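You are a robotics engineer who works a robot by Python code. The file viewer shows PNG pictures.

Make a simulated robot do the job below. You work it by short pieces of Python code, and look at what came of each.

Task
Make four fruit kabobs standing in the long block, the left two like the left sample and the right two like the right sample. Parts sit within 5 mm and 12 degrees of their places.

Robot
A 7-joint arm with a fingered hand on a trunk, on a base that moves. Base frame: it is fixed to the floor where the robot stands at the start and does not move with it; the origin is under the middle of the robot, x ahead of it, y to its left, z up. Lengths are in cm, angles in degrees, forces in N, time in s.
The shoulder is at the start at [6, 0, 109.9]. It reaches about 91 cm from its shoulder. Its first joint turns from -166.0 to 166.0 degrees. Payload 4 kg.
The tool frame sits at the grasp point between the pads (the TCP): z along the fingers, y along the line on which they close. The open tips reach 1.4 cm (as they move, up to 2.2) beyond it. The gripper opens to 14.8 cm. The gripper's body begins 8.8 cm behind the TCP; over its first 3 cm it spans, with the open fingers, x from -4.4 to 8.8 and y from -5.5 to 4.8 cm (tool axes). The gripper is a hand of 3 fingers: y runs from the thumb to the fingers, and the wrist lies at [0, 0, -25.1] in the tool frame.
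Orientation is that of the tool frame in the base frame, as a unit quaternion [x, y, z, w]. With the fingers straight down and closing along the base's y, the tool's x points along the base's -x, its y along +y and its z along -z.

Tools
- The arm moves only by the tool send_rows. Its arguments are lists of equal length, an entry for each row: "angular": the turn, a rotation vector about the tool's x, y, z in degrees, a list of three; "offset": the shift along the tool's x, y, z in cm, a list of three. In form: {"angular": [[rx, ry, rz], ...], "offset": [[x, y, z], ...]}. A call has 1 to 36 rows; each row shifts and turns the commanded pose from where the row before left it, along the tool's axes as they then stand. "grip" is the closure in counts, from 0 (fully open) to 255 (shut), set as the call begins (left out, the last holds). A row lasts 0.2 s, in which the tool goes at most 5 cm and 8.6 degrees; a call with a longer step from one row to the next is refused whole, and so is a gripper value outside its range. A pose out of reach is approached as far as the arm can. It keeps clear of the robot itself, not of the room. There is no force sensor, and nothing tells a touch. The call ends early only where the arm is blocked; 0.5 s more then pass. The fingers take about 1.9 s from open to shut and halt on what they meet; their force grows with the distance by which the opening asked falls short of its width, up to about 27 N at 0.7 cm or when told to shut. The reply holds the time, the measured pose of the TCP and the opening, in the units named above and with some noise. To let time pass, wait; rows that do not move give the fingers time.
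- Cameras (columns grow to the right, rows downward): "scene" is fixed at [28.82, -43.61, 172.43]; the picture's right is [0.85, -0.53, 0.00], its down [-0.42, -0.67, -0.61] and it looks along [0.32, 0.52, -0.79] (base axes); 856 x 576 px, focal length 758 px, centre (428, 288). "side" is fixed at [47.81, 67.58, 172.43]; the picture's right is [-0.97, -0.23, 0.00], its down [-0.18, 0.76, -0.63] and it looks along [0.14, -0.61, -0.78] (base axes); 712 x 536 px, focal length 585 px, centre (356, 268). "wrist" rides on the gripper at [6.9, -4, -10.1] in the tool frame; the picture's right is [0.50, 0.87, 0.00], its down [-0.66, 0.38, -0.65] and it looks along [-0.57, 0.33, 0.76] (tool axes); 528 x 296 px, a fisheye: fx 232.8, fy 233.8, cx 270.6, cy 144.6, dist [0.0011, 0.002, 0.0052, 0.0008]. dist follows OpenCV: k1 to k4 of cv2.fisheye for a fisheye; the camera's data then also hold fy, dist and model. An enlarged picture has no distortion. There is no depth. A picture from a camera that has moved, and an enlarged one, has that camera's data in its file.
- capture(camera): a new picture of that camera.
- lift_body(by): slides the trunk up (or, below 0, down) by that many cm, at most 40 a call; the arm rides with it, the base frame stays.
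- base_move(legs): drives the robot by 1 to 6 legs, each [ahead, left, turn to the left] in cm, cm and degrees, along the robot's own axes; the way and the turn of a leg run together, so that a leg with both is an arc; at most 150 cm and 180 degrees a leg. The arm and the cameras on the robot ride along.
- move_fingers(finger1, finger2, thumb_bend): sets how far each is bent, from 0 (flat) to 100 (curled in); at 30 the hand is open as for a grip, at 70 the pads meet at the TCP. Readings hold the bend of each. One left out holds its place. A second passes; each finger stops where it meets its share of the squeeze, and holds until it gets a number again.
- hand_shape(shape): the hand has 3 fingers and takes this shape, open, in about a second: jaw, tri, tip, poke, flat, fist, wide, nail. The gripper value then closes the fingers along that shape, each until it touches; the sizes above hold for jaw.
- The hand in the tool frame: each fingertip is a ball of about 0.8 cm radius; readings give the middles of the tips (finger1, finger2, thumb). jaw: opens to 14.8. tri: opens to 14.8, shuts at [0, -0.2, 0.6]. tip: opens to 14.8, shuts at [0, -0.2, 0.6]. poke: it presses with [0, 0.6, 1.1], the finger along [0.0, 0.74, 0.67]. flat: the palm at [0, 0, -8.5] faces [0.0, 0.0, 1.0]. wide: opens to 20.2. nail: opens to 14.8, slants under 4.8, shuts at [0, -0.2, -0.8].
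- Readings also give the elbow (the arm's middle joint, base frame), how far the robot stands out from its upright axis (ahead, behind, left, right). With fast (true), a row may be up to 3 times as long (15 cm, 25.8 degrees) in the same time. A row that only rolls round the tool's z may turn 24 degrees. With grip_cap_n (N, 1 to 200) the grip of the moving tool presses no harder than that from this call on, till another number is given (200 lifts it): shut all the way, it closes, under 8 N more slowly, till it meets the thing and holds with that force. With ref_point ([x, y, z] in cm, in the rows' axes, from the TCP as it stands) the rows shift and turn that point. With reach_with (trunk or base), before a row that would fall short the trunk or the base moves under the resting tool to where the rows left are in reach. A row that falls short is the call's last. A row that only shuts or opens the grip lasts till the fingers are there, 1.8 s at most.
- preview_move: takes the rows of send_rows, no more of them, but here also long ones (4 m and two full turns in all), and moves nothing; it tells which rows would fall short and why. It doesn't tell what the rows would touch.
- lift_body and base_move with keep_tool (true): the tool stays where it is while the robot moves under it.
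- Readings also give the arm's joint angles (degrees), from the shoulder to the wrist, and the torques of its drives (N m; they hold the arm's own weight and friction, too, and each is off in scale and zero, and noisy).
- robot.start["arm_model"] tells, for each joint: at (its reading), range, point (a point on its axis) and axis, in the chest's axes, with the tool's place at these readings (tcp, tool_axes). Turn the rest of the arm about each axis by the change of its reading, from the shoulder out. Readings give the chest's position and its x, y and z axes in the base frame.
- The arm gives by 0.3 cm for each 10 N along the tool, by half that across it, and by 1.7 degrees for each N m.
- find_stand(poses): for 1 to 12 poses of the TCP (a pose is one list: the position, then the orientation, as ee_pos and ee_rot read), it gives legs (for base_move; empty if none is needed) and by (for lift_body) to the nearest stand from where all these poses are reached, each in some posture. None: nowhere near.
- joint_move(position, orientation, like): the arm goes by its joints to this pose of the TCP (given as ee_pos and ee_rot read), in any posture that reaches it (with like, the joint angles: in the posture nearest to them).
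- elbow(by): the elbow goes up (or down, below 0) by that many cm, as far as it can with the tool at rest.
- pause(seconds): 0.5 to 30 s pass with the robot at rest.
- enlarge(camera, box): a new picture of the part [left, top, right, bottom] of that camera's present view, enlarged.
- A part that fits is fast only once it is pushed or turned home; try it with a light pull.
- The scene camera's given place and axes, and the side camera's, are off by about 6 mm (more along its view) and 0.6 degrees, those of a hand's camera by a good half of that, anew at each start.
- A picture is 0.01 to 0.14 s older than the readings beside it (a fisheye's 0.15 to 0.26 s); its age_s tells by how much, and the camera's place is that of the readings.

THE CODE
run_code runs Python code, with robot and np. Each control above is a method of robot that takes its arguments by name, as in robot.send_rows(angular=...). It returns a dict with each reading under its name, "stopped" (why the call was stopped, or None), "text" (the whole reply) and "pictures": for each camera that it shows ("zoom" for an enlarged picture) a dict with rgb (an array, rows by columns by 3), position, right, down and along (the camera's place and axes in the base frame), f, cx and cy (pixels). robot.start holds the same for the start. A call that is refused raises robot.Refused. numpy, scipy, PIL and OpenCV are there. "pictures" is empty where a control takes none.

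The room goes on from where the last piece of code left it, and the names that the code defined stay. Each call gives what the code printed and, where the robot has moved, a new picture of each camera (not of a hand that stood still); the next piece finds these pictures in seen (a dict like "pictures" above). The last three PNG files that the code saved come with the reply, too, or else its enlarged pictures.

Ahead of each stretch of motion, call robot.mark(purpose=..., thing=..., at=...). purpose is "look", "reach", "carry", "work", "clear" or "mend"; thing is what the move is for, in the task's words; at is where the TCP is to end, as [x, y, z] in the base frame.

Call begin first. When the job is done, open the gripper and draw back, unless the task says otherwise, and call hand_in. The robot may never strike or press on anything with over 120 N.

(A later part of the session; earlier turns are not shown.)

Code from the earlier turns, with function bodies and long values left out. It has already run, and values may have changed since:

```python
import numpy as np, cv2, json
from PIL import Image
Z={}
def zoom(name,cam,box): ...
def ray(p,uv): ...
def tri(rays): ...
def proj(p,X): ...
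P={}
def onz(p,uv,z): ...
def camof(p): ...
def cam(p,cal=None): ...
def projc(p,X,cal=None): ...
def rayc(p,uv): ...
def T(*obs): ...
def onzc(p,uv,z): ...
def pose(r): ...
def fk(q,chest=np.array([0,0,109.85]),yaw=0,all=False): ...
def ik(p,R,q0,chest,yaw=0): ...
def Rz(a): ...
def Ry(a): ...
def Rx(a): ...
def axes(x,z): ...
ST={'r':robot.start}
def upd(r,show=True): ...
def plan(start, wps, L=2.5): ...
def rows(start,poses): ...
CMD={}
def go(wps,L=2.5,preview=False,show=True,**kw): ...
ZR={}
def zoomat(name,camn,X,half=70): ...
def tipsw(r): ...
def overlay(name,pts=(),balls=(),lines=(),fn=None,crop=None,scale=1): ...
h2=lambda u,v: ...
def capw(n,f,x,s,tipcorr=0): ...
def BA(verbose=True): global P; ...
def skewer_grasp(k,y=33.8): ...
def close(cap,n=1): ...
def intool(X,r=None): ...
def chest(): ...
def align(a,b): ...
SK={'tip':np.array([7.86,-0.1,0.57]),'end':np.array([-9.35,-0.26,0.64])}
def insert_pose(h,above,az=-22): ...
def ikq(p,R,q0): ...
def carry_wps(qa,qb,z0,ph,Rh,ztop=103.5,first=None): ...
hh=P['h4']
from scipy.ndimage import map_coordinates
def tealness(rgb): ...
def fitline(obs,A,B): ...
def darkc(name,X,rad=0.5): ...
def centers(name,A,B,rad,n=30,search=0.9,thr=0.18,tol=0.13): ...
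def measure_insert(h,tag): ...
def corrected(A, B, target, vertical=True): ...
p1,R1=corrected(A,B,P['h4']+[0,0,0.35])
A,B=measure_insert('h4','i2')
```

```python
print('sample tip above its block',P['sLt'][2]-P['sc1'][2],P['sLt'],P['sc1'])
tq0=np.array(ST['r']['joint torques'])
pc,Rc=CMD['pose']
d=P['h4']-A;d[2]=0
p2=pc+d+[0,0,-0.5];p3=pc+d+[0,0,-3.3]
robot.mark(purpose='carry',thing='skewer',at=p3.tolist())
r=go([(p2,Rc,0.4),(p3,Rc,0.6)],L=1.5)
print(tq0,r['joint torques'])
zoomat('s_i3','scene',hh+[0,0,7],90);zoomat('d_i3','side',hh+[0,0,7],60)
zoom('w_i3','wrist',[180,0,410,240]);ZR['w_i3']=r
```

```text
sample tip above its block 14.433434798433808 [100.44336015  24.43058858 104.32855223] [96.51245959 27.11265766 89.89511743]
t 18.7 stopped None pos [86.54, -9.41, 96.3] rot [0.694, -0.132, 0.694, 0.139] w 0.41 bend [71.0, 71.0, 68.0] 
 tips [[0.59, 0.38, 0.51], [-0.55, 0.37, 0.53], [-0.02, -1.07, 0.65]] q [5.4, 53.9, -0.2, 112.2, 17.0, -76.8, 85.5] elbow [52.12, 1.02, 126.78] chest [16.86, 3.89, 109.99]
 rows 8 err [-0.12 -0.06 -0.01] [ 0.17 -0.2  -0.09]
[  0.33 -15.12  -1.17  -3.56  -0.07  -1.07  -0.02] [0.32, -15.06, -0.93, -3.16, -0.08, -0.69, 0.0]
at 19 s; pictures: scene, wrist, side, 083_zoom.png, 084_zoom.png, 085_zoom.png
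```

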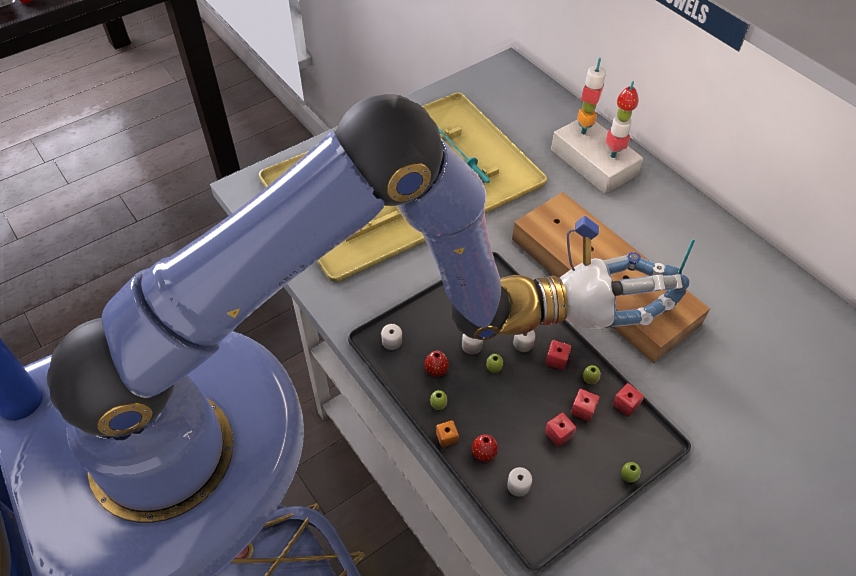

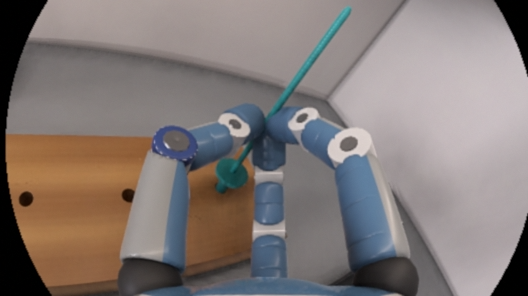

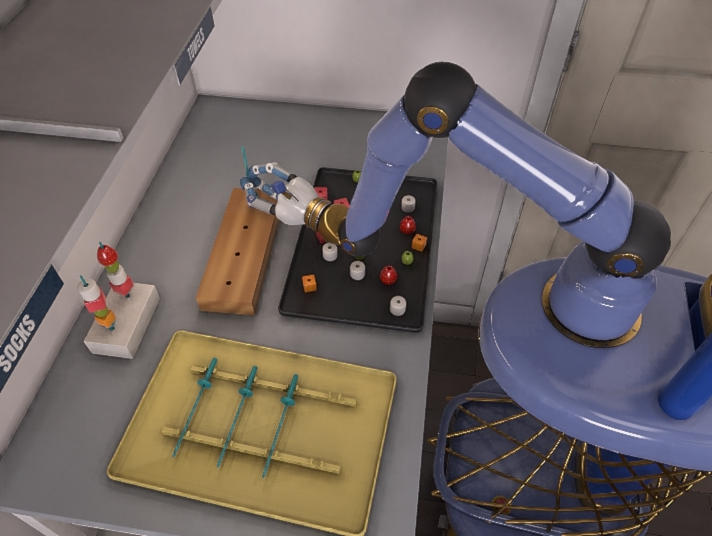

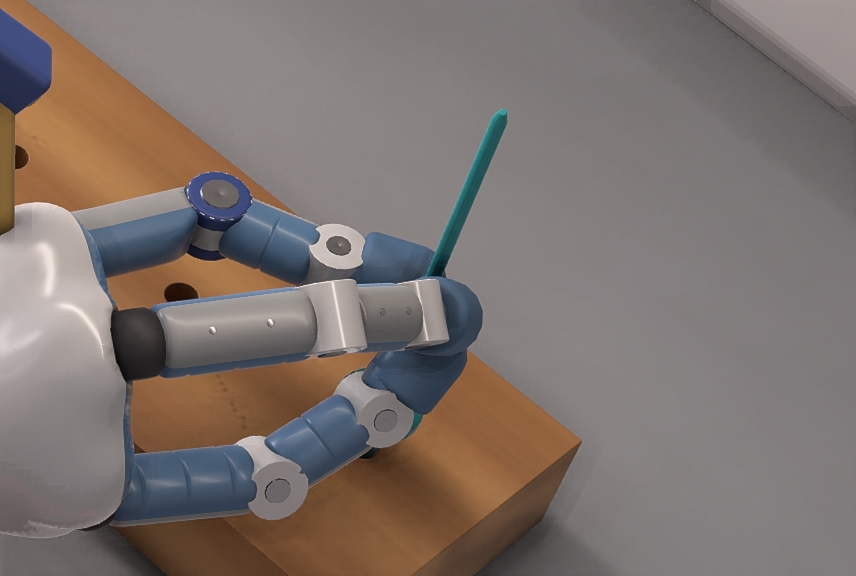

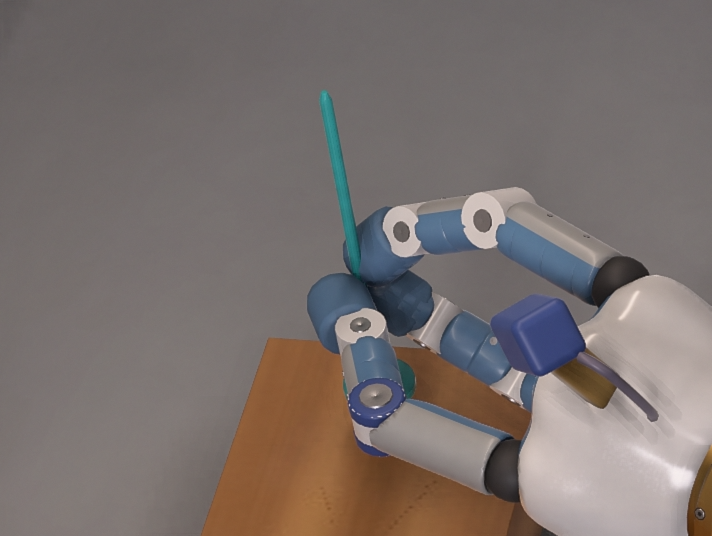

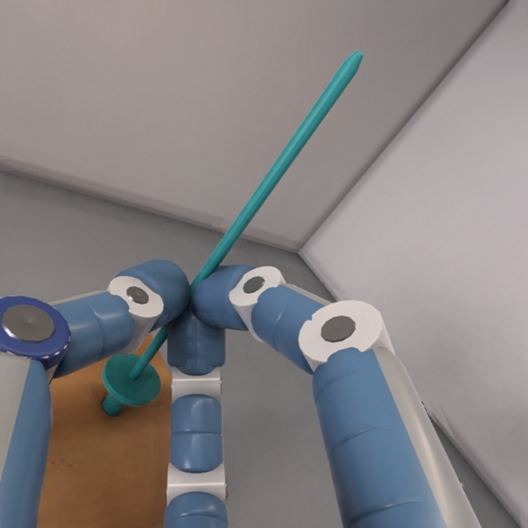

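```python
def tiptop(name,X):
    # topmost teal point of the skewer near the predicted tip X (centre of the tip's end)
    p=Z[name];t1,t2=tealness(p['rgb']);c=projc(p,X);up=projc(p,X+[0,0,1])-c;k=np.linalg.norm(up);up/=k
    m=((t1>0.15)&(t2<0.07)).astype(np.uint8);n,lab,st,ce=cv2.connectedComponentsWithStats(m)
    o,R=cam(p);kk=p['f']/((X-o)@R[:,2]);best=None
    for j in range(1,n):
        if st[j,4]<0.08*kk*kk: continue
        ys,xs=np.nonzero(lab==j);pts=np.stack([xs,ys],1).astype(float);s=pts@up
        top=pts[s>s.max()-0.12*kk];q=top.mean(0)
        if best is None or np.linalg.norm(q-c)<np.linalg.norm(best-c): best=q
    return best
def findtip(X,tag='tip'):
    X=np.array(X,float);zoomat('s_'+tag,'scene',X,72);zoomat('d_'+tag,'side',X,60)
    return T(*[(s+'_'+tag,tiptop(s+'_'+tag,X)) for s in 'sd'])
print('before',findtip(hh+[0,0,14.3]),'samples',findtip(P['sLt']),findtip(P['sRt']))
pc,Rc=CMD['pose'];p4=pc+[0,0,-0.3]
robot.mark(purpose='work',thing='skewer',at=p4.tolist())
r=go([(p4,Rc,0.2)],L=1)
print(r['joint torques']);print('after',findtip(hh+[0,0,14.3]))
zoom('w_i4','wrist',[180,0,410,240]);ZR['w_i4']=r
```

```text
before (array([ 87.19398205,  -9.20952309, 104.3163359 ]), [np.float64(0.006320240157567275), np.float64(0.006320240157569918)]) samples (array([100.48062779,  24.42179524, 104.29232947]), [np.float64(0.016348412235546585), np.float64(0.016348412235582276)]) (array([101.01388941,  17.64739073, 104.29577682]), [np.float64(0.010697464735867657), np.float64(0.010697464735911077)])
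t 19.5 stopped None pos [86.49, -9.48, 96.24] rot [0.692, -0.132, 0.696, 0.139] w 0.39 bend [71.0, 71.0, 68.0] 
 tips [[0.59, 0.38, 0.51], [-0.55, 0.37, 0.53], [-0.02, -1.07, 0.65]] q [5.5, 54.2, -0.2, 112.1, 16.9, -77.2, 85.7] elbow [52.0, 0.91, 126.73] chest [16.83, 3.89, 109.99]
 rows 3 err [-0.17 -0.13  0.23] [ 0.1  -0.52 -0.09]
[-0.33, -12.21, -0.22, -1.67, 0.11, 0.29, -0.08]
after (array([ 87.06983938,  -9.26419867, 104.29302371]), [np.float64(0.005910198501717992), np.float64(0.005910198501693625)])
at 20 s; pictures: scene, wrist, side, 094_zoom.png, 095_zoom.png, 096_zoom.png
```

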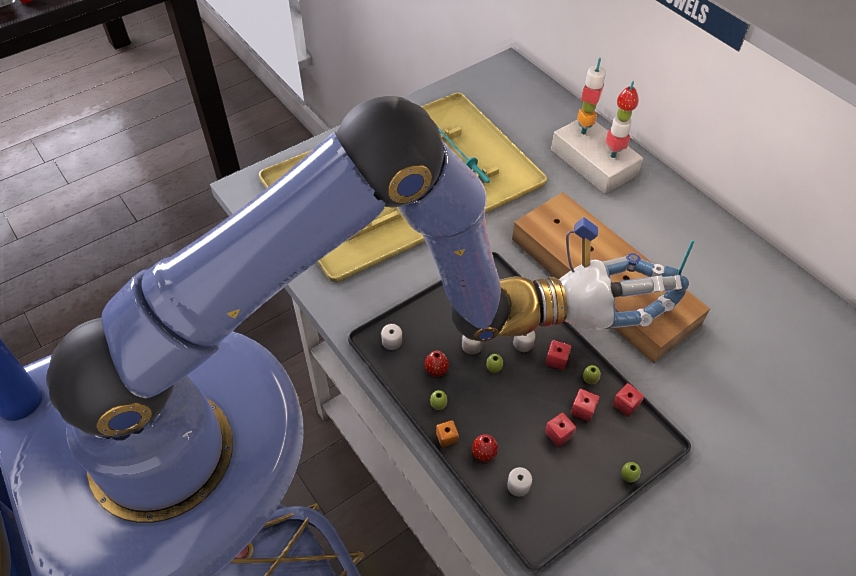

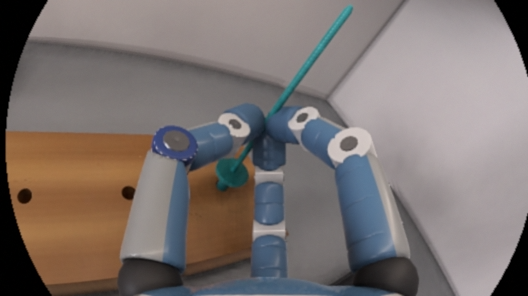

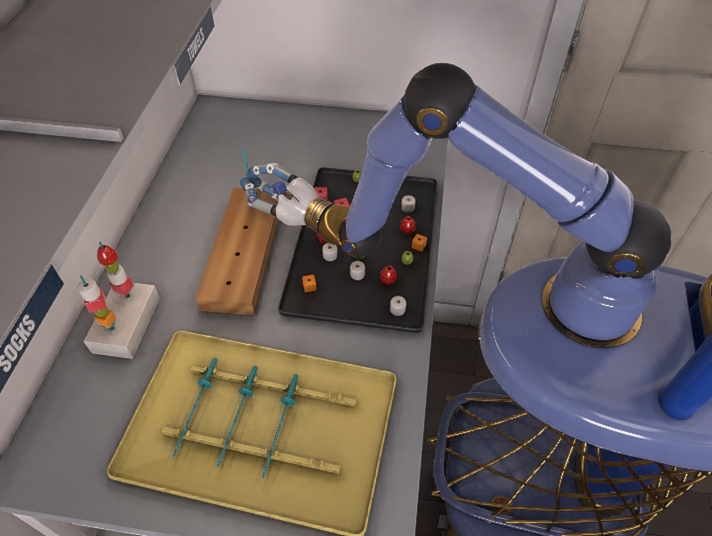

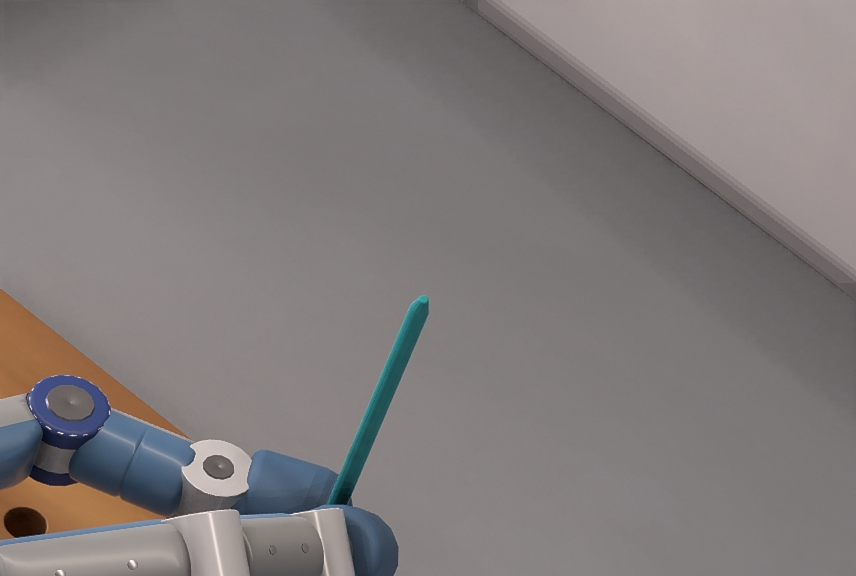

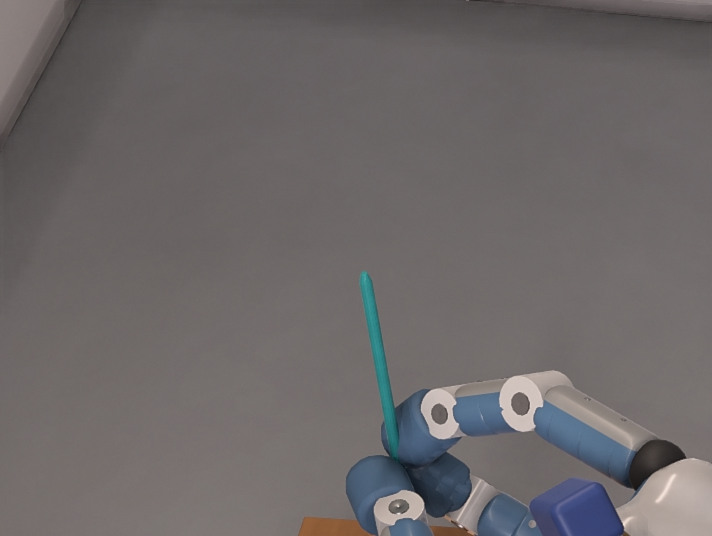

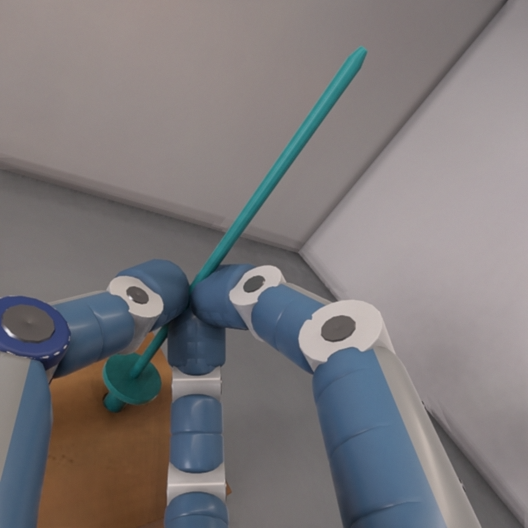

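```python
pc,Rc=CMD['pose'];p5=pc+[0,0,0.55]
robot.mark(purpose='work',thing='skewer',at=p5.tolist())
r=go([(p5,Rc,0.3)],L=1)
print(r['joint torques']);print('after',findtip(hh+[0,0,14.3]))
```

```text
t 20.5 stopped None pos [86.52, -9.46, 96.53] rot [0.694, -0.131, 0.694, 0.139] w 0.39 bend [71.0, 71.0, 68.0] 
 tips [[0.59, 0.38, 0.51], [-0.55, 0.37, 0.53], [-0.02, -1.07, 0.65]] q [5.5, 53.5, -0.1, 112.4, 17.0, -76.6, 85.5] elbow [51.87, 1.29, 126.98] chest [16.87, 3.88, 109.98]
 rows 3 err [-0.14 -0.11 -0.03] [ 0.09 -0.18 -0.01]
[0.08, -16.17, -1.02, -3.48, -0.07, -0.99, -0.03]
after (array([ 87.14894037,  -9.19765719, 104.420685  ]), [np.float64(0.005687617257800574), np.float64(0.005687617257800175)])
at 20 s; pictures: scene, wrist, side, 099_zoom.png, 100_zoom.png
```

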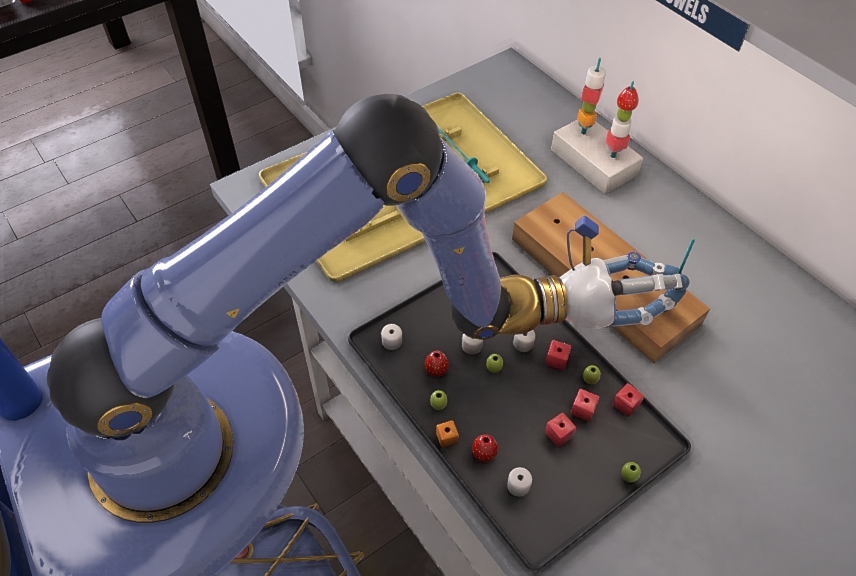

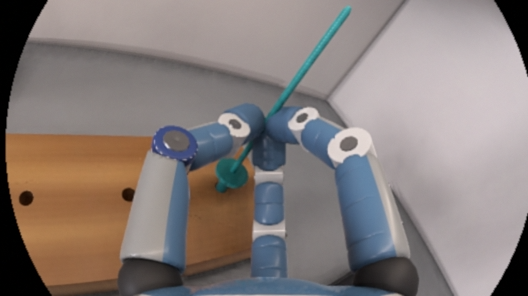

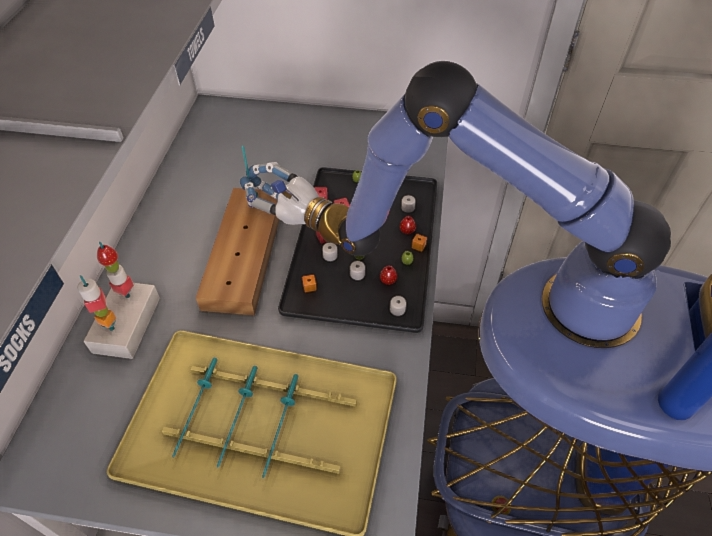

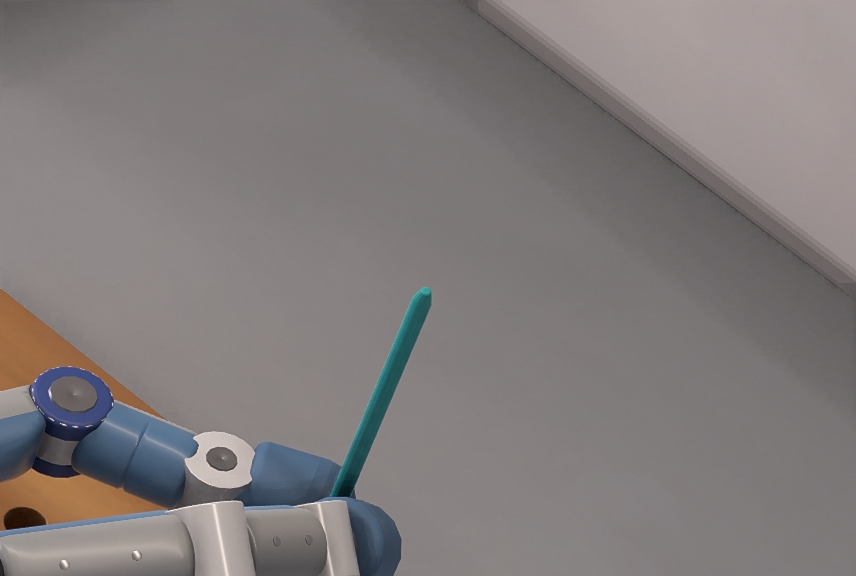

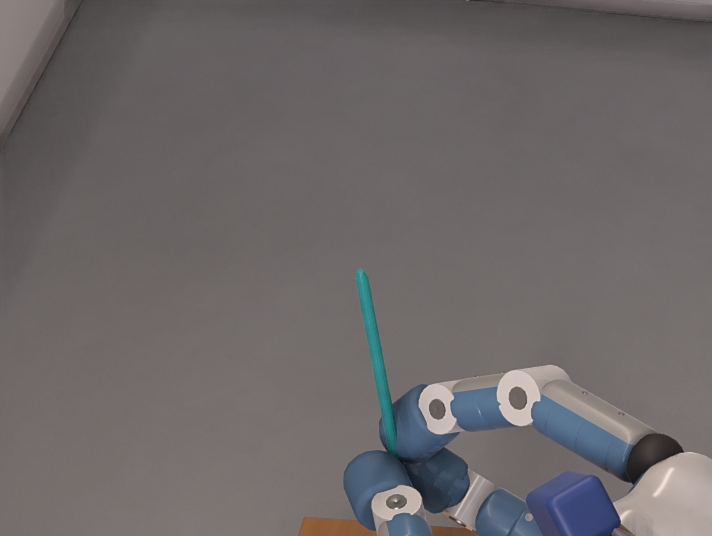

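```python
def release_skewer(dz=0.0):
    pc,Rc=CMD['pose']
    robot.mark(purpose='clear',thing='skewer',at=(pc-Rc[:,2]*4+[0,0,1]).tolist())
    if dz: go([(pc+[0,0,dz],Rc,0.3)],L=0.7,show=False)
    return upd(robot.send_rows(angular=[[0,0,0]],offset=[[0,0,0]],grip=210))
def to_skewer(k,tilt=0,preview=False):
    pg,Rg=skewer_grasp(k)
    if tilt:
        c=pg+Rg@np.array([0,-0.35,0.6]);Rg=Ry(-tilt)@Rg;pg=c-Rg@np.array([0,-0.35,0.6])
    pc,Rc=CMD['pose'];pb=pc-Rc[:,2]*4.5+[0,0,1.5]
    qa,_=ikq(pb,Rc,np.array(ST['r']['joint angles']));pre=pg-Rg[:,2]*5
    qb,e=ikq(pre,Rg,np.array([-35,40,0,90,0,50,35.]))
    wps=[(pb,Rc,2.2)]
    for s in np.linspace(0,1,9)[1:-1]:
        p,R=fk(qa+(qb-qa)*s,chest());lin=pb+(pre-pb)*s
        p[0]=min(p[0],lin[0]+5*np.sin(np.pi*s),pb[0]);p[2]=lin[2]+3.5*np.sin(np.pi*s)
        wps.append((p,R,4.5,7.5))
    wps+=[(pre,Rg,4,7),(pg,Rg,1.5)]
    if preview:
        poses=go(wps,preview=True);print(np.array([p for p,R in poses]).round(1));return
    robot.mark(purpose='reach',thing='skewer',at=pg.tolist())
    r=go(wps);return pg,Rg
r=release_skewer(-0.15)
print('tip',findtip(hh+[0,0,14.2]))
to_skewer('k2',preview=True)
```

```text
rows 1 err [-0.13 -0.02 -0.09] [ 0.09 -0.18 -0.17]
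t 22.4 stopped None pos [86.52, -9.37, 96.34] rot [0.694, -0.131, 0.694, 0.139] w 2.63 bend [64.0, 63.0, 63.0] 
 tips [[1.69, 0.86, 0.61], [-1.79, 1.11, 0.53], [0.01, -2.14, 0.64]] q [5.5, 53.8, -0.1, 112.3, 17.0, -76.7, 85.5] elbow [52.15, 1.34, 126.87] chest [16.87, 3.89, 109.99]
tip (array([ 87.23774978,  -9.1961444 , 104.2882242 ]), [np.float64(0.009981329149174241), np.float64(0.009981329149174116)])
26 rows: every row is in reach
fingertips at the last pose, as now bent (base frame): [[69.4, 35.5, 87.8], [69.6, 32.0, 87.8], [66.4, 33.8, 87.8]]
[[86.2 -9.2 96.6]
 [85.1 -8.7 97. ]
 [83.5 -7.6 97.6]
 [82.7 -5.4 98.1]
 [82.5 -2.4 98.5]
 [82.5  0.9 98.8]
 [82.5  4.2 99.1]
 [82.3  7.6 99.3]
 [82.  10.8 99.4]
 [81.6 13.9 99.4]
 [81.1 16.9 99.3]
 [80.4 19.6 99.1]
 [79.6 22.2 98.8]
 [78.6 24.5 98.4]
 [77.5 26.5 97.9]
 [76.3 28.3 97.4]
 [75.  29.9 96.7]
 [73.6 31.2 96. ]
 [72.2 32.2 95.3]
 [70.7 32.9 94.5]
 [69.4 33.5 93.7]
 [68.7 33.7 92.5]
 [68.5 33.8 91.1]
 [68.5 33.8 89.6]
 [68.5 33.8 88.7]
 [68.5 33.8 88.4]]
at 22 s; pictures: scene, wrist, side, 104_zoom.png, 105_zoom.png
```

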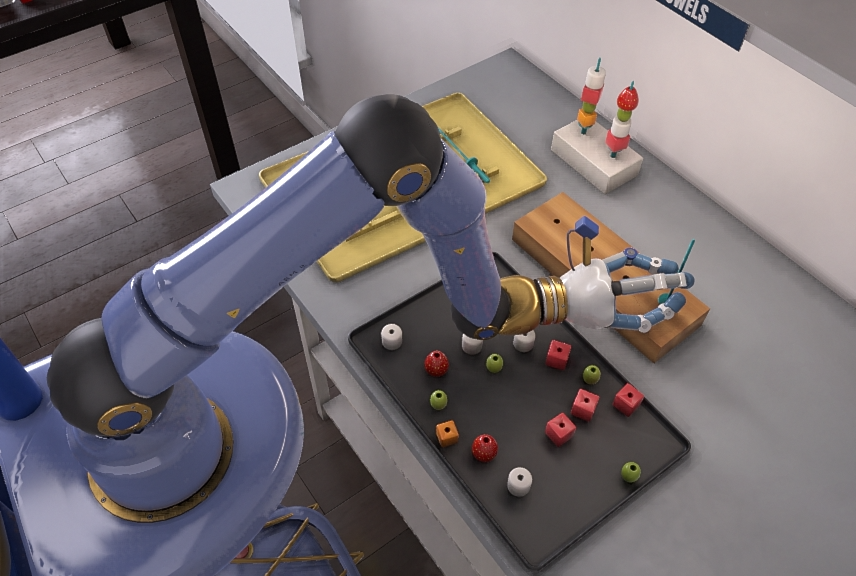

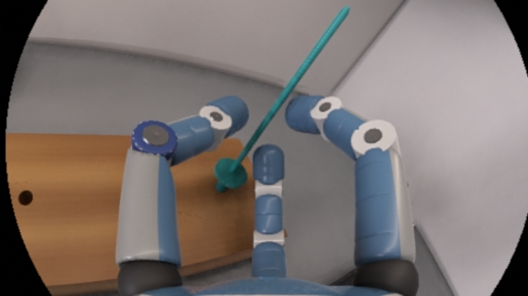

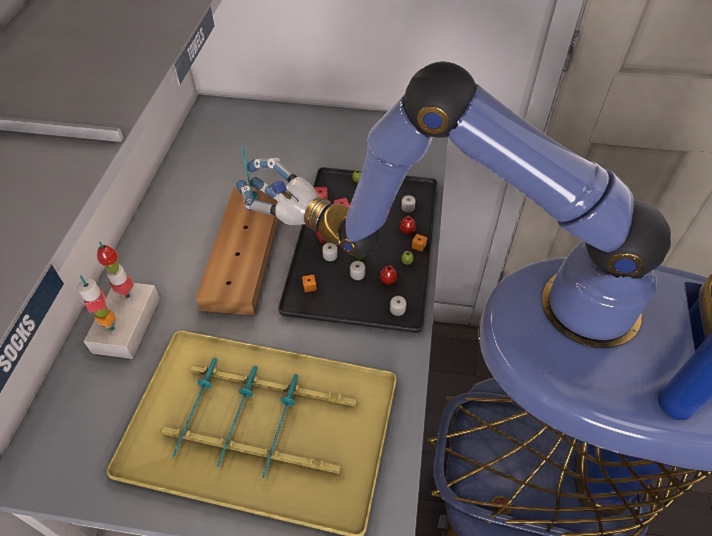

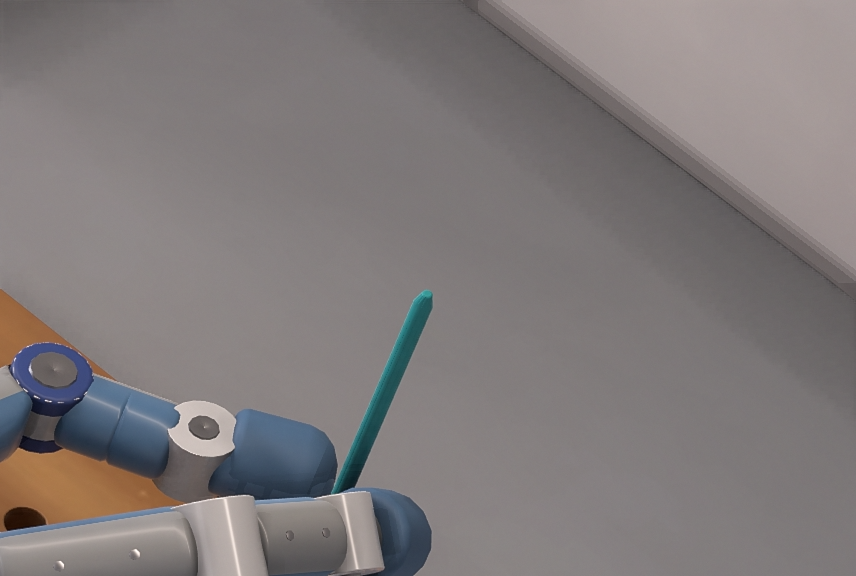

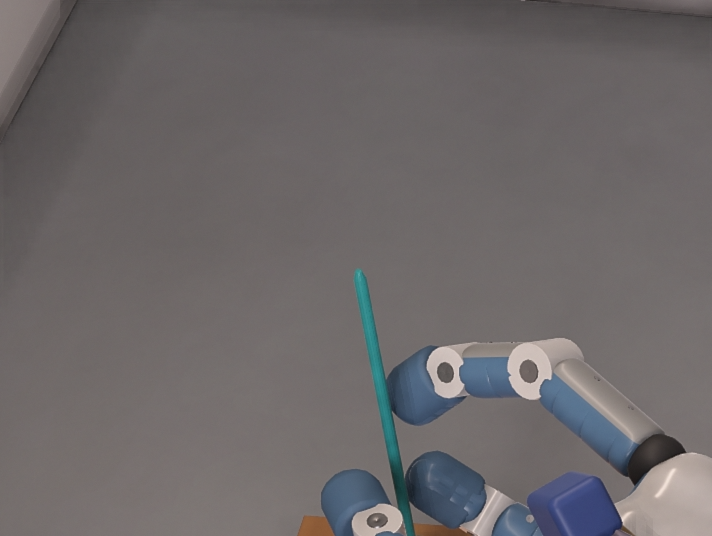

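```python
pg,Rg=to_skewer('k2')
def check_rack(k):
    r=ST['r'];tw=tipsw(r);zoom('w_k','wrist',[180,0,400,220]);ZR['w_k']=r
    zoomat('s_k','scene',pg,72)
    overlay('w_k',pts=list(tw)+[P[k+'d'],P[k+'t']],balls=[(t,0.8) for t in tw],lines=[[P[k+'e'],P[k+'t']]],fn='a.png',scale=2)
    overlay('s_k',pts=list(tw),balls=[(t,0.8) for t in tw],lines=[[P[k+'e'],P[k+'t']]],fn='b.png')
    print('rod in tool',intool(P[k+'d']).round(2),intool(P[k+'t']).round(2))
check_rack('k2')
```

```text
t 27.9 stopped None pos [68.44, 33.84, 88.29] rot [0.704, 0.71, 0.003, -0.001] w 2.64 bend [63.0, 63.0, 63.0] 
 tips [[1.83, 1.03, 0.55], [-1.79, 1.11, 0.53], [0.01, -2.14, 0.64]] q [-35.3, 46.0, -3.4, 82.4, 3.3, 51.5, 30.5] elbow [45.15, 19.18, 130.57] chest [16.87, 3.9, 109.99]
 rows 26 err [-0.05  0.04 -0.12] [ 0.32 -0.16  0.03]
rod in tool [-4.29 -0.3   0.46] [ 8.02 -0.3   0.54]
at 28 s; pictures: scene, wrist, side, a.png, b.png
```

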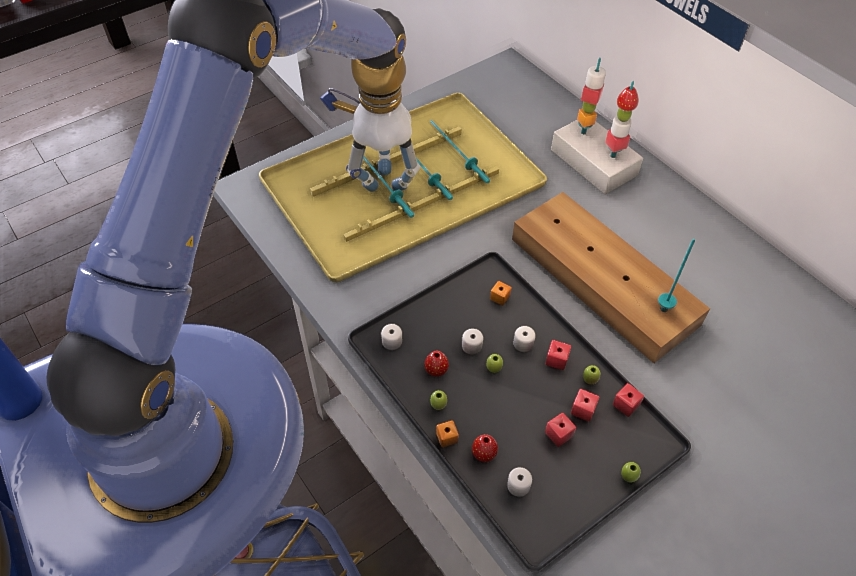

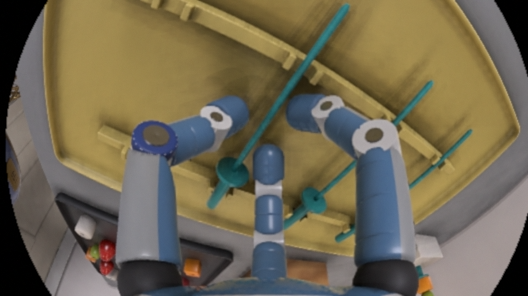

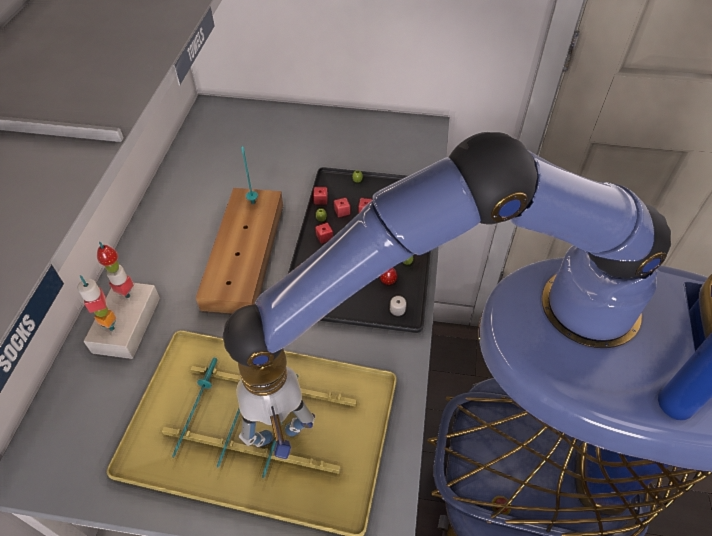

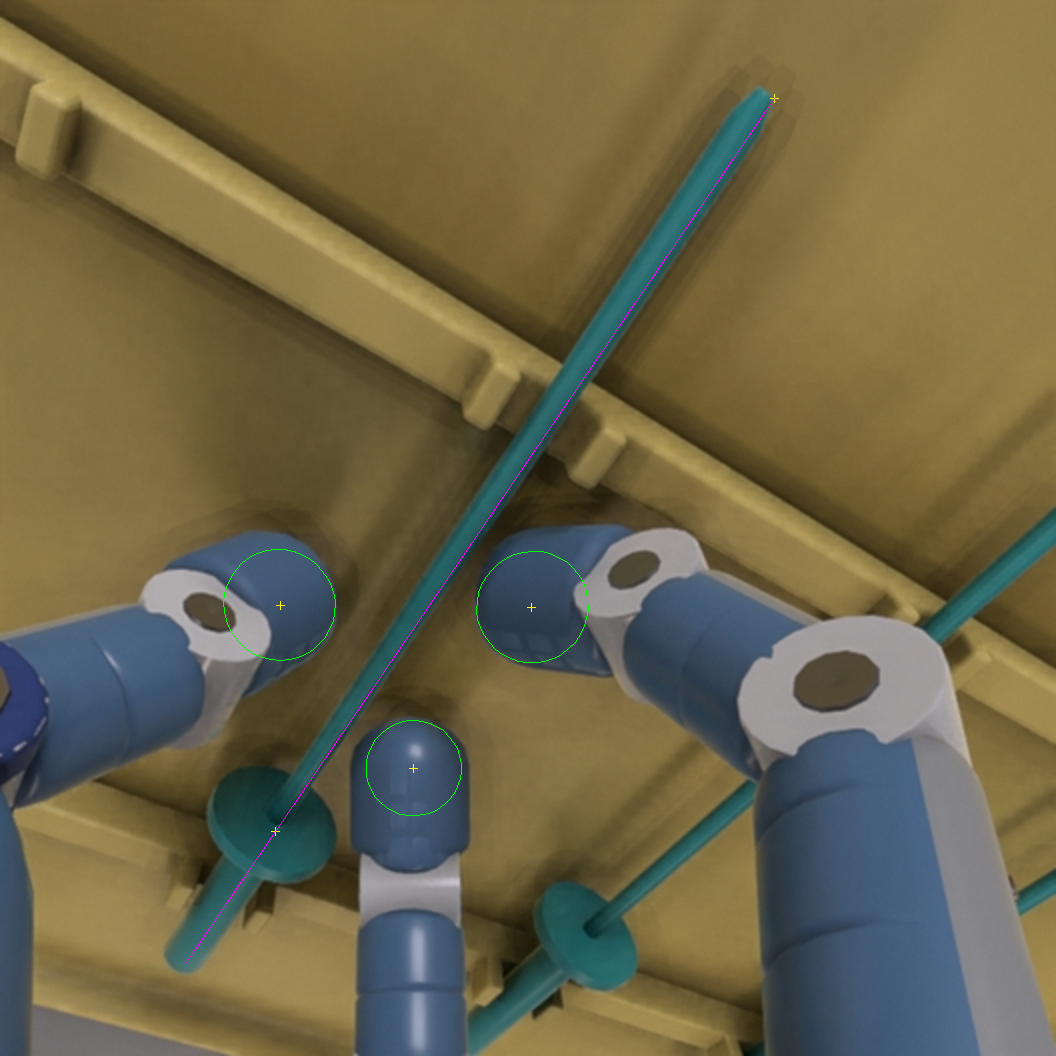

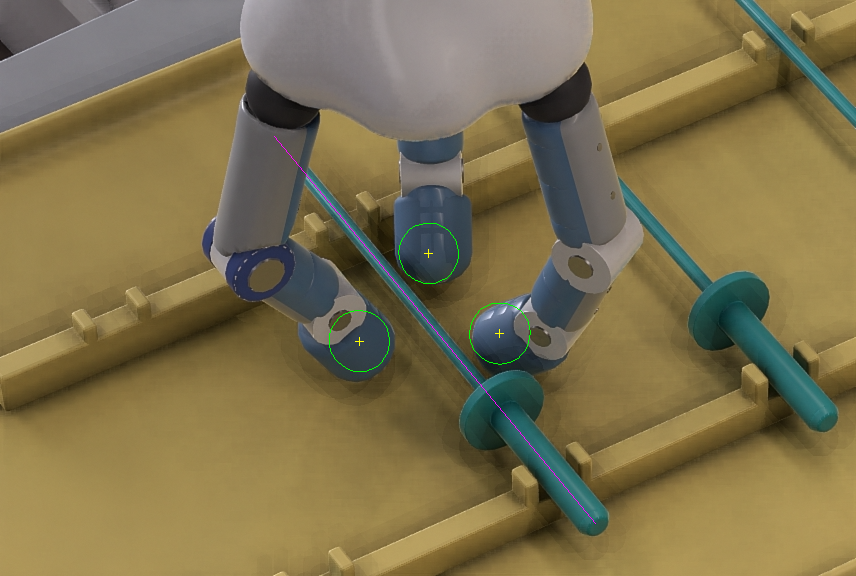

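```python
SK0={'end':np.array([-9.21,-0.52,0.6]),'tip':np.array([8.08,-0.3,0.56])}
def grab_and_carry(h,tag,above=1.0):
    r=close(12)
    zoom('w_g','wrist',[180,0,410,240]);ZR['w_g']=r
    if not 0.25<r['gripper_width']<0.7: print('unexpected opening');return
    SK.update({k:v.copy() for k,v in SK0.items()})
    pc,Rc=CMD['pose'];p1=pc+[0,0,2];p2=pc+[0,0,5]
    qa,_=ikq(p2,Rc,np.array(r['joint angles']))
    ph,Rh=insert_pose(P[h],above)
    qb,e=ikq(ph,Rh,np.array([0,45,0,120,0,-75,90.]))
    wps=carry_wps(qa,qb,p2[2],ph,Rh,first=[(p1,Rc,0.9),(p2,Rc,2.2)])
    poses=plan(CMD['pose'],wps);print('handle end z',np.array([(p+R@SK['end'])[2] for p,R in poses]).round(1))
    robot.mark(purpose='carry',thing='skewer',at=ph.tolist())
    r=go(wps)
    A,B=measure_insert(h,tag);t,e=findtip(B);print('tip',t.round(2),e)
    u=(B-A)/np.linalg.norm(B-A);s=(t-B)@u
    return A+u*s,B+u*s
A,B=grab_and_carry('h3','j1');print(A,B,P['h3'])
```

```text
t 29.2 stopped None pos [68.43, 33.84, 88.32] rot [0.704, 0.71, 0.003, -0.001] w 0.44 bend [70.0, 69.0, 68.0] 
 tips [[0.68, 0.46, 0.68], [-0.93, 0.6, 0.55], [-0.05, -1.3, 0.76]] q [-35.3, 46.0, -3.4, 82.5, 3.3, 51.4, 30.5] elbow [45.15, 19.18, 130.57] chest [16.86, 3.9, 109.99]
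handle end z [88.  88.5 89.5 91.  92.6 93.8 94.6 95.3 95.9 96.4 96.7 96.8 96.8 96.6
 96.3 95.9 95.5 95.1 94.8 94.5 94.  93.1 92.  91.3 91.1]
t 34.6 stopped None pos [85.96, -2.69, 100.25] rot [0.696, -0.129, 0.692, 0.14] w 0.0 bend [70.0, 71.0, 70.0] 
 tips [[0.44, 0.37, 0.75], [-0.51, -0.03, 0.63], [-0.04, -0.51, 0.54]] q [-8.3, 46.9, -5.2, 116.4, 27.7, -73.2, 84.8] elbow [49.86, 7.67, 130.3] chest [16.87, 3.88, 109.99]
 rows 25 err [ 0.23 -0.07 -0.04] [-0.19  0.09  0.06]
scene 0 0 widths [0 0]
  hole [392.9 375. ] 1.03 [-0.3 -0.1]
side 0 0 widths [0 0]
  hole [377.2 335. ] 1.03 [-0.2 -0.6]
numpy/_core/_methods.py:222: RuntimeWarning: Degrees of freedom <= 0 for slice
  ret = _var(a, axis=axis, dtype=dtype, out=out, ddof=ddof,
numpy/_core/_methods.py:180: RuntimeWarning: invalid value encountered in divide
  arrmean = um.true_divide(arrmean, div, out=arrmean,
numpy/_core/_methods.py:214: RuntimeWarning: invalid value encountered in scalar divide
  ret = ret.dtype.type(ret / rcount)
end [86.63 -2.56 91.03] tip [ 86.66  -2.51 108.32] sd nan tilt [0.09 0.19] in tool [-9.21 -0.52  0.6 ] [ 8.08 -0.3   0.56]
hole (array([86.41547068, -2.46751755, 90.09337386]), [np.float64(0.011537864341222231), np.float64(0.011537864341198065)])
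tip [ 82.13   0.75 113.11] [np.float64(0.08648452473413781), np.float64(0.08648452473420218)]
[86.64009381 -2.54701777 95.82014155] [ 86.66804447  -2.49062301 113.11147286] [86.41911636 -2.46600049 90.07612641]
at 35 s; pictures: scene, wrist, side, s.png, d.png
```

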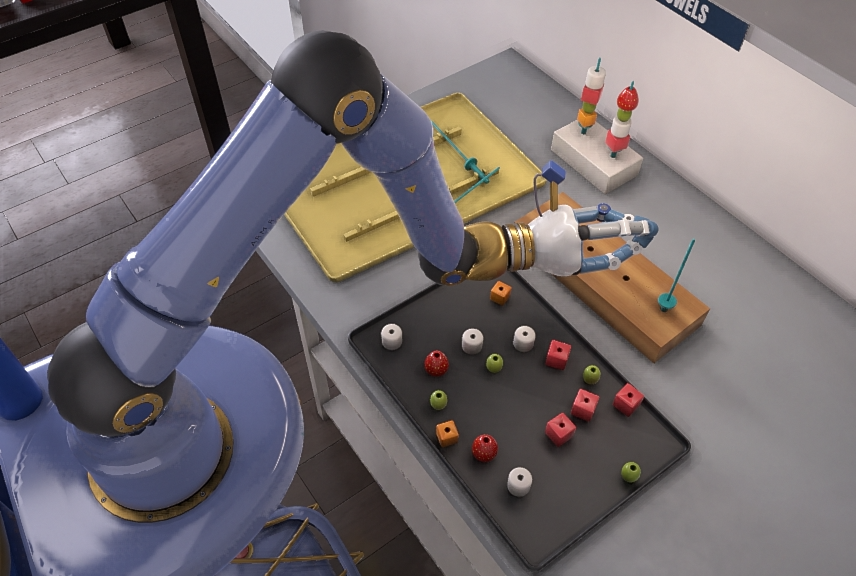

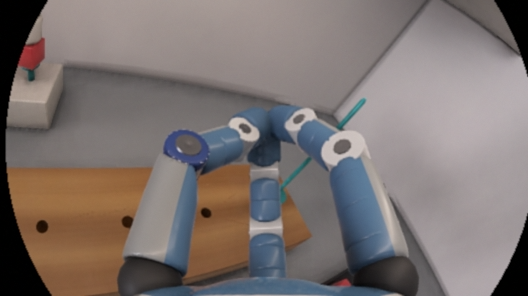

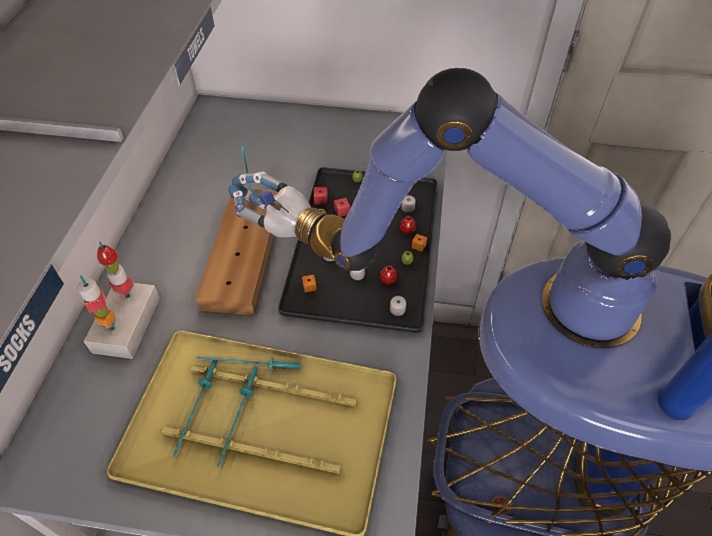

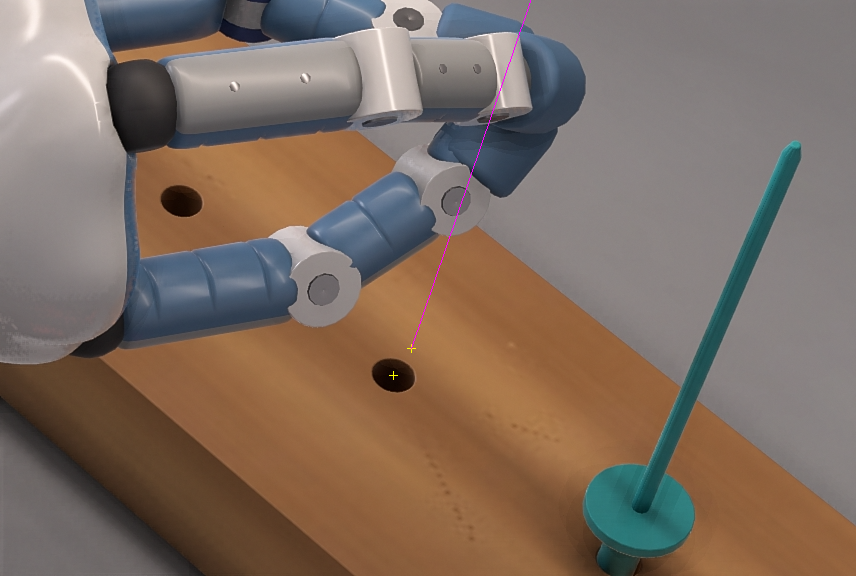

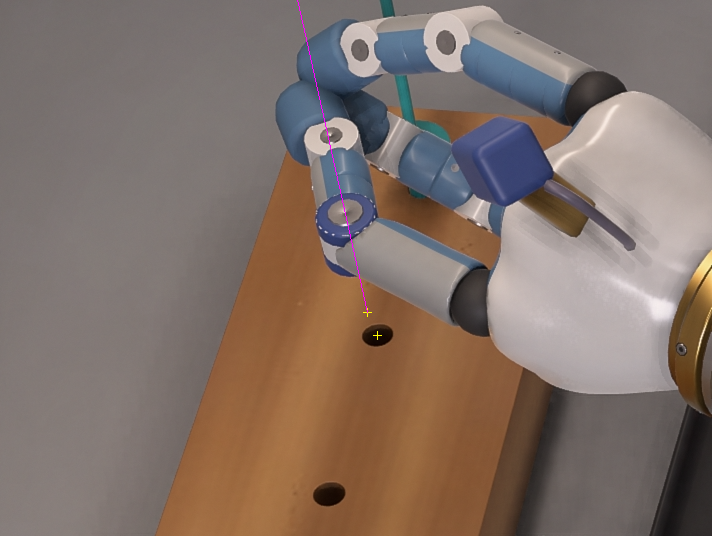

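```python
Image.fromarray(Z['w_g']['rgb']).resize((1056,1056),Image.BICUBIC).save('a.png')
zoom('d_drop','side',[185,335,315,410]);zoom('s_drop','scene',[390,120,540,240])
Image.fromarray(Z['d_drop']['rgb']).save('b.png');Image.fromarray(Z['s_drop']['rgb']).save('c.png')
```

```text
at 35 s; pictures: a.png, b.png, c.png
```

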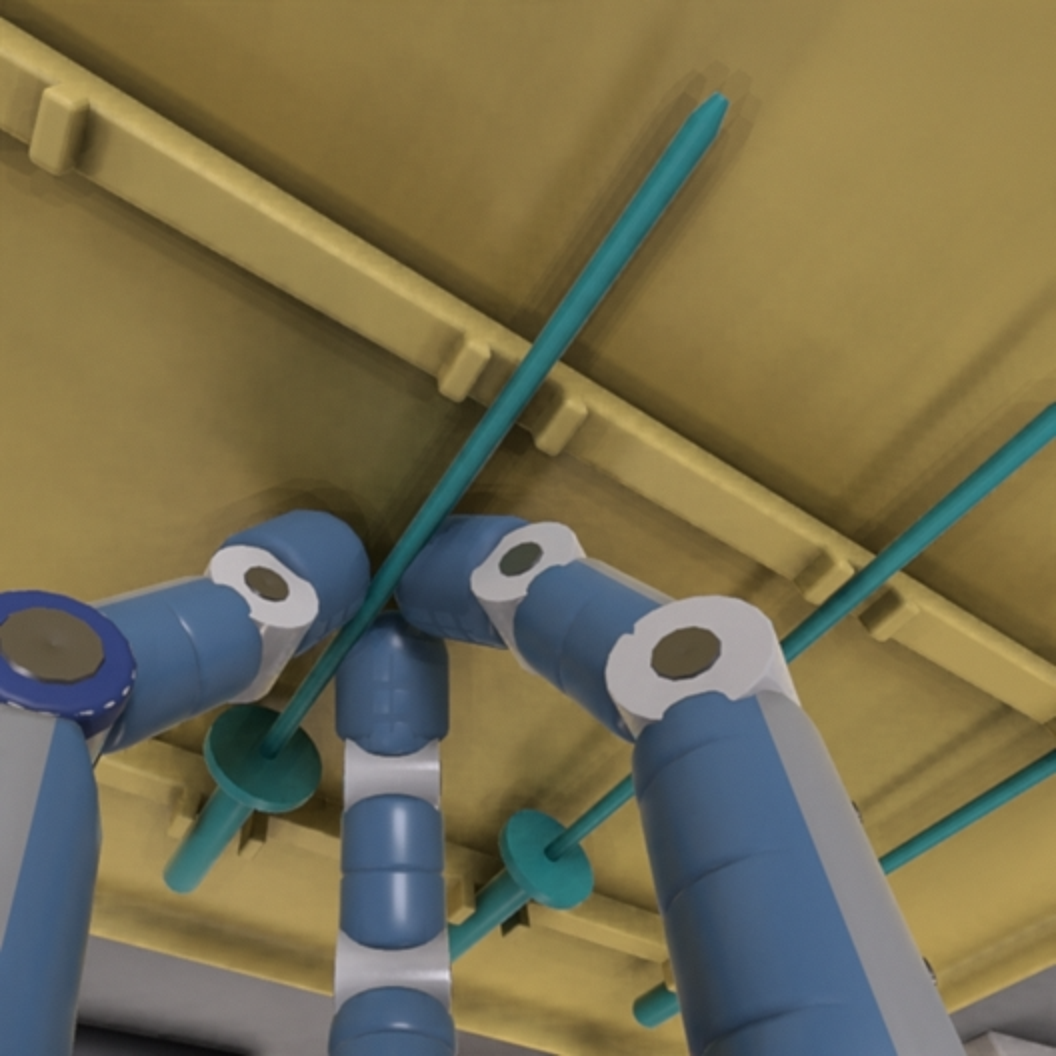

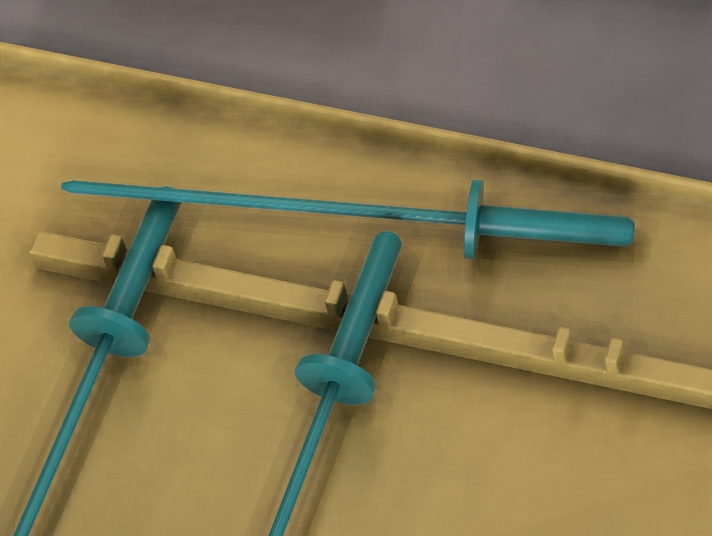

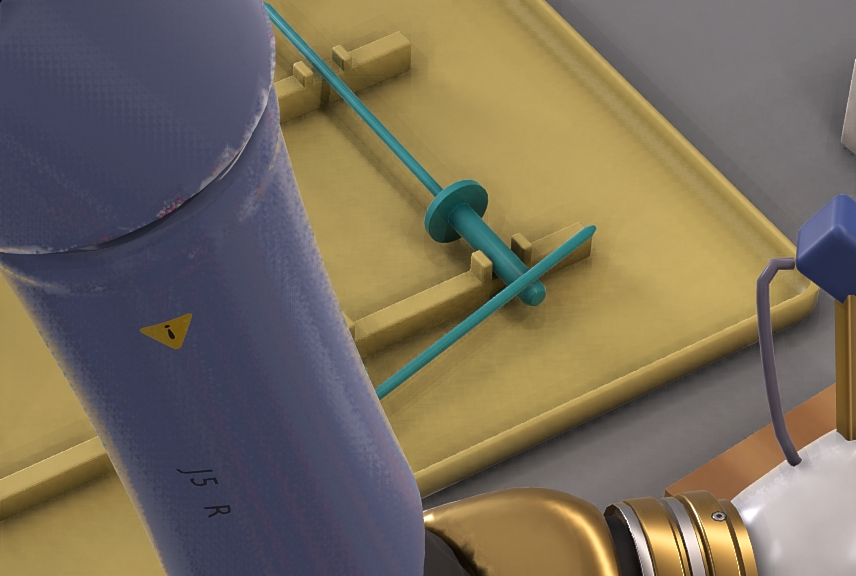

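```python
print('k2 dropped tip',T(('d_drop',(63,187)),('s_drop',(594,229))))
print('k4 disc now',T(('d_drop',(109,331.5)),('s_drop',(456.5,211))),P['k4d'])
print('k3 disc px',projc(Z['d_drop'],P['k3d']),'k3 end',projc(Z['d_drop'],P['k3e']))
def to_skewer(pg,Rg,back=4.5,purpose='reach',preview=False,**kw):
    pc,Rc=CMD['pose'];pb=pc-Rc[:,2]*back+[0,0,back/3]
    qa,_=ikq(pb,Rc,np.array(ST['r']['joint angles']));pre=pg-Rg[:,2]*5
    qb,e=ikq(pre,Rg,np.array([-35,40,0,90,0,50,35.]));print('qb',qb.round(0),e)
    wps=[(pb,Rc,2.2)] if back else []
    for s in np.linspace(0,1,9)[1:-1]:
        p,R=fk(qa+(qb-qa)*s,chest());lin=pb+(pre-pb)*s
        p[0]=min(p[0],lin[0]+5*np.sin(np.pi*s),pb[0]);p[2]=lin[2]+3.5*np.sin(np.pi*s)
        wps.append((p,R,4.5,7.5))
    wps+=[(pre,Rg,4,7),(pg,Rg,1.5)]
    if preview:
        poses=go(wps,preview=True);return poses
    robot.mark(purpose=purpose,thing='skewer',at=pg.tolist())
    return go(wps,**kw)
pg,Rg=skewer_grasp('k3');pg=pg+[0,0,0.08]
poses=to_skewer(pg,Rg,back=0,preview=True)
```

```text
k2 dropped tip (array([84.94901684, 25.84141648, 88.66898587]), [np.float64(0.008940418039401227), np.float64(0.008940418039395773)])
k4 disc now (array([82.08856808, 29.65701468, 87.80516948]), [np.float64(0.014242271384975027), np.float64(0.014242271384976251)]) [82.17568312 29.64963923 87.80728164]
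k3 disc px [332.54416287 378.67850284] k3 end [384.13359325 240.88446838]
qb [-30.  53.  -0.  59.   0.  68.  29.] 0.0003003687535963346
24 rows: every row is in reach
fingertips at the last pose, as now bent (base frame): [[75.9, 34.3, 87.8], [75.5, 33.3, 87.9], [75.0, 33.8, 87.9]]
at 35 s; pictures: scene, wrist, side
```

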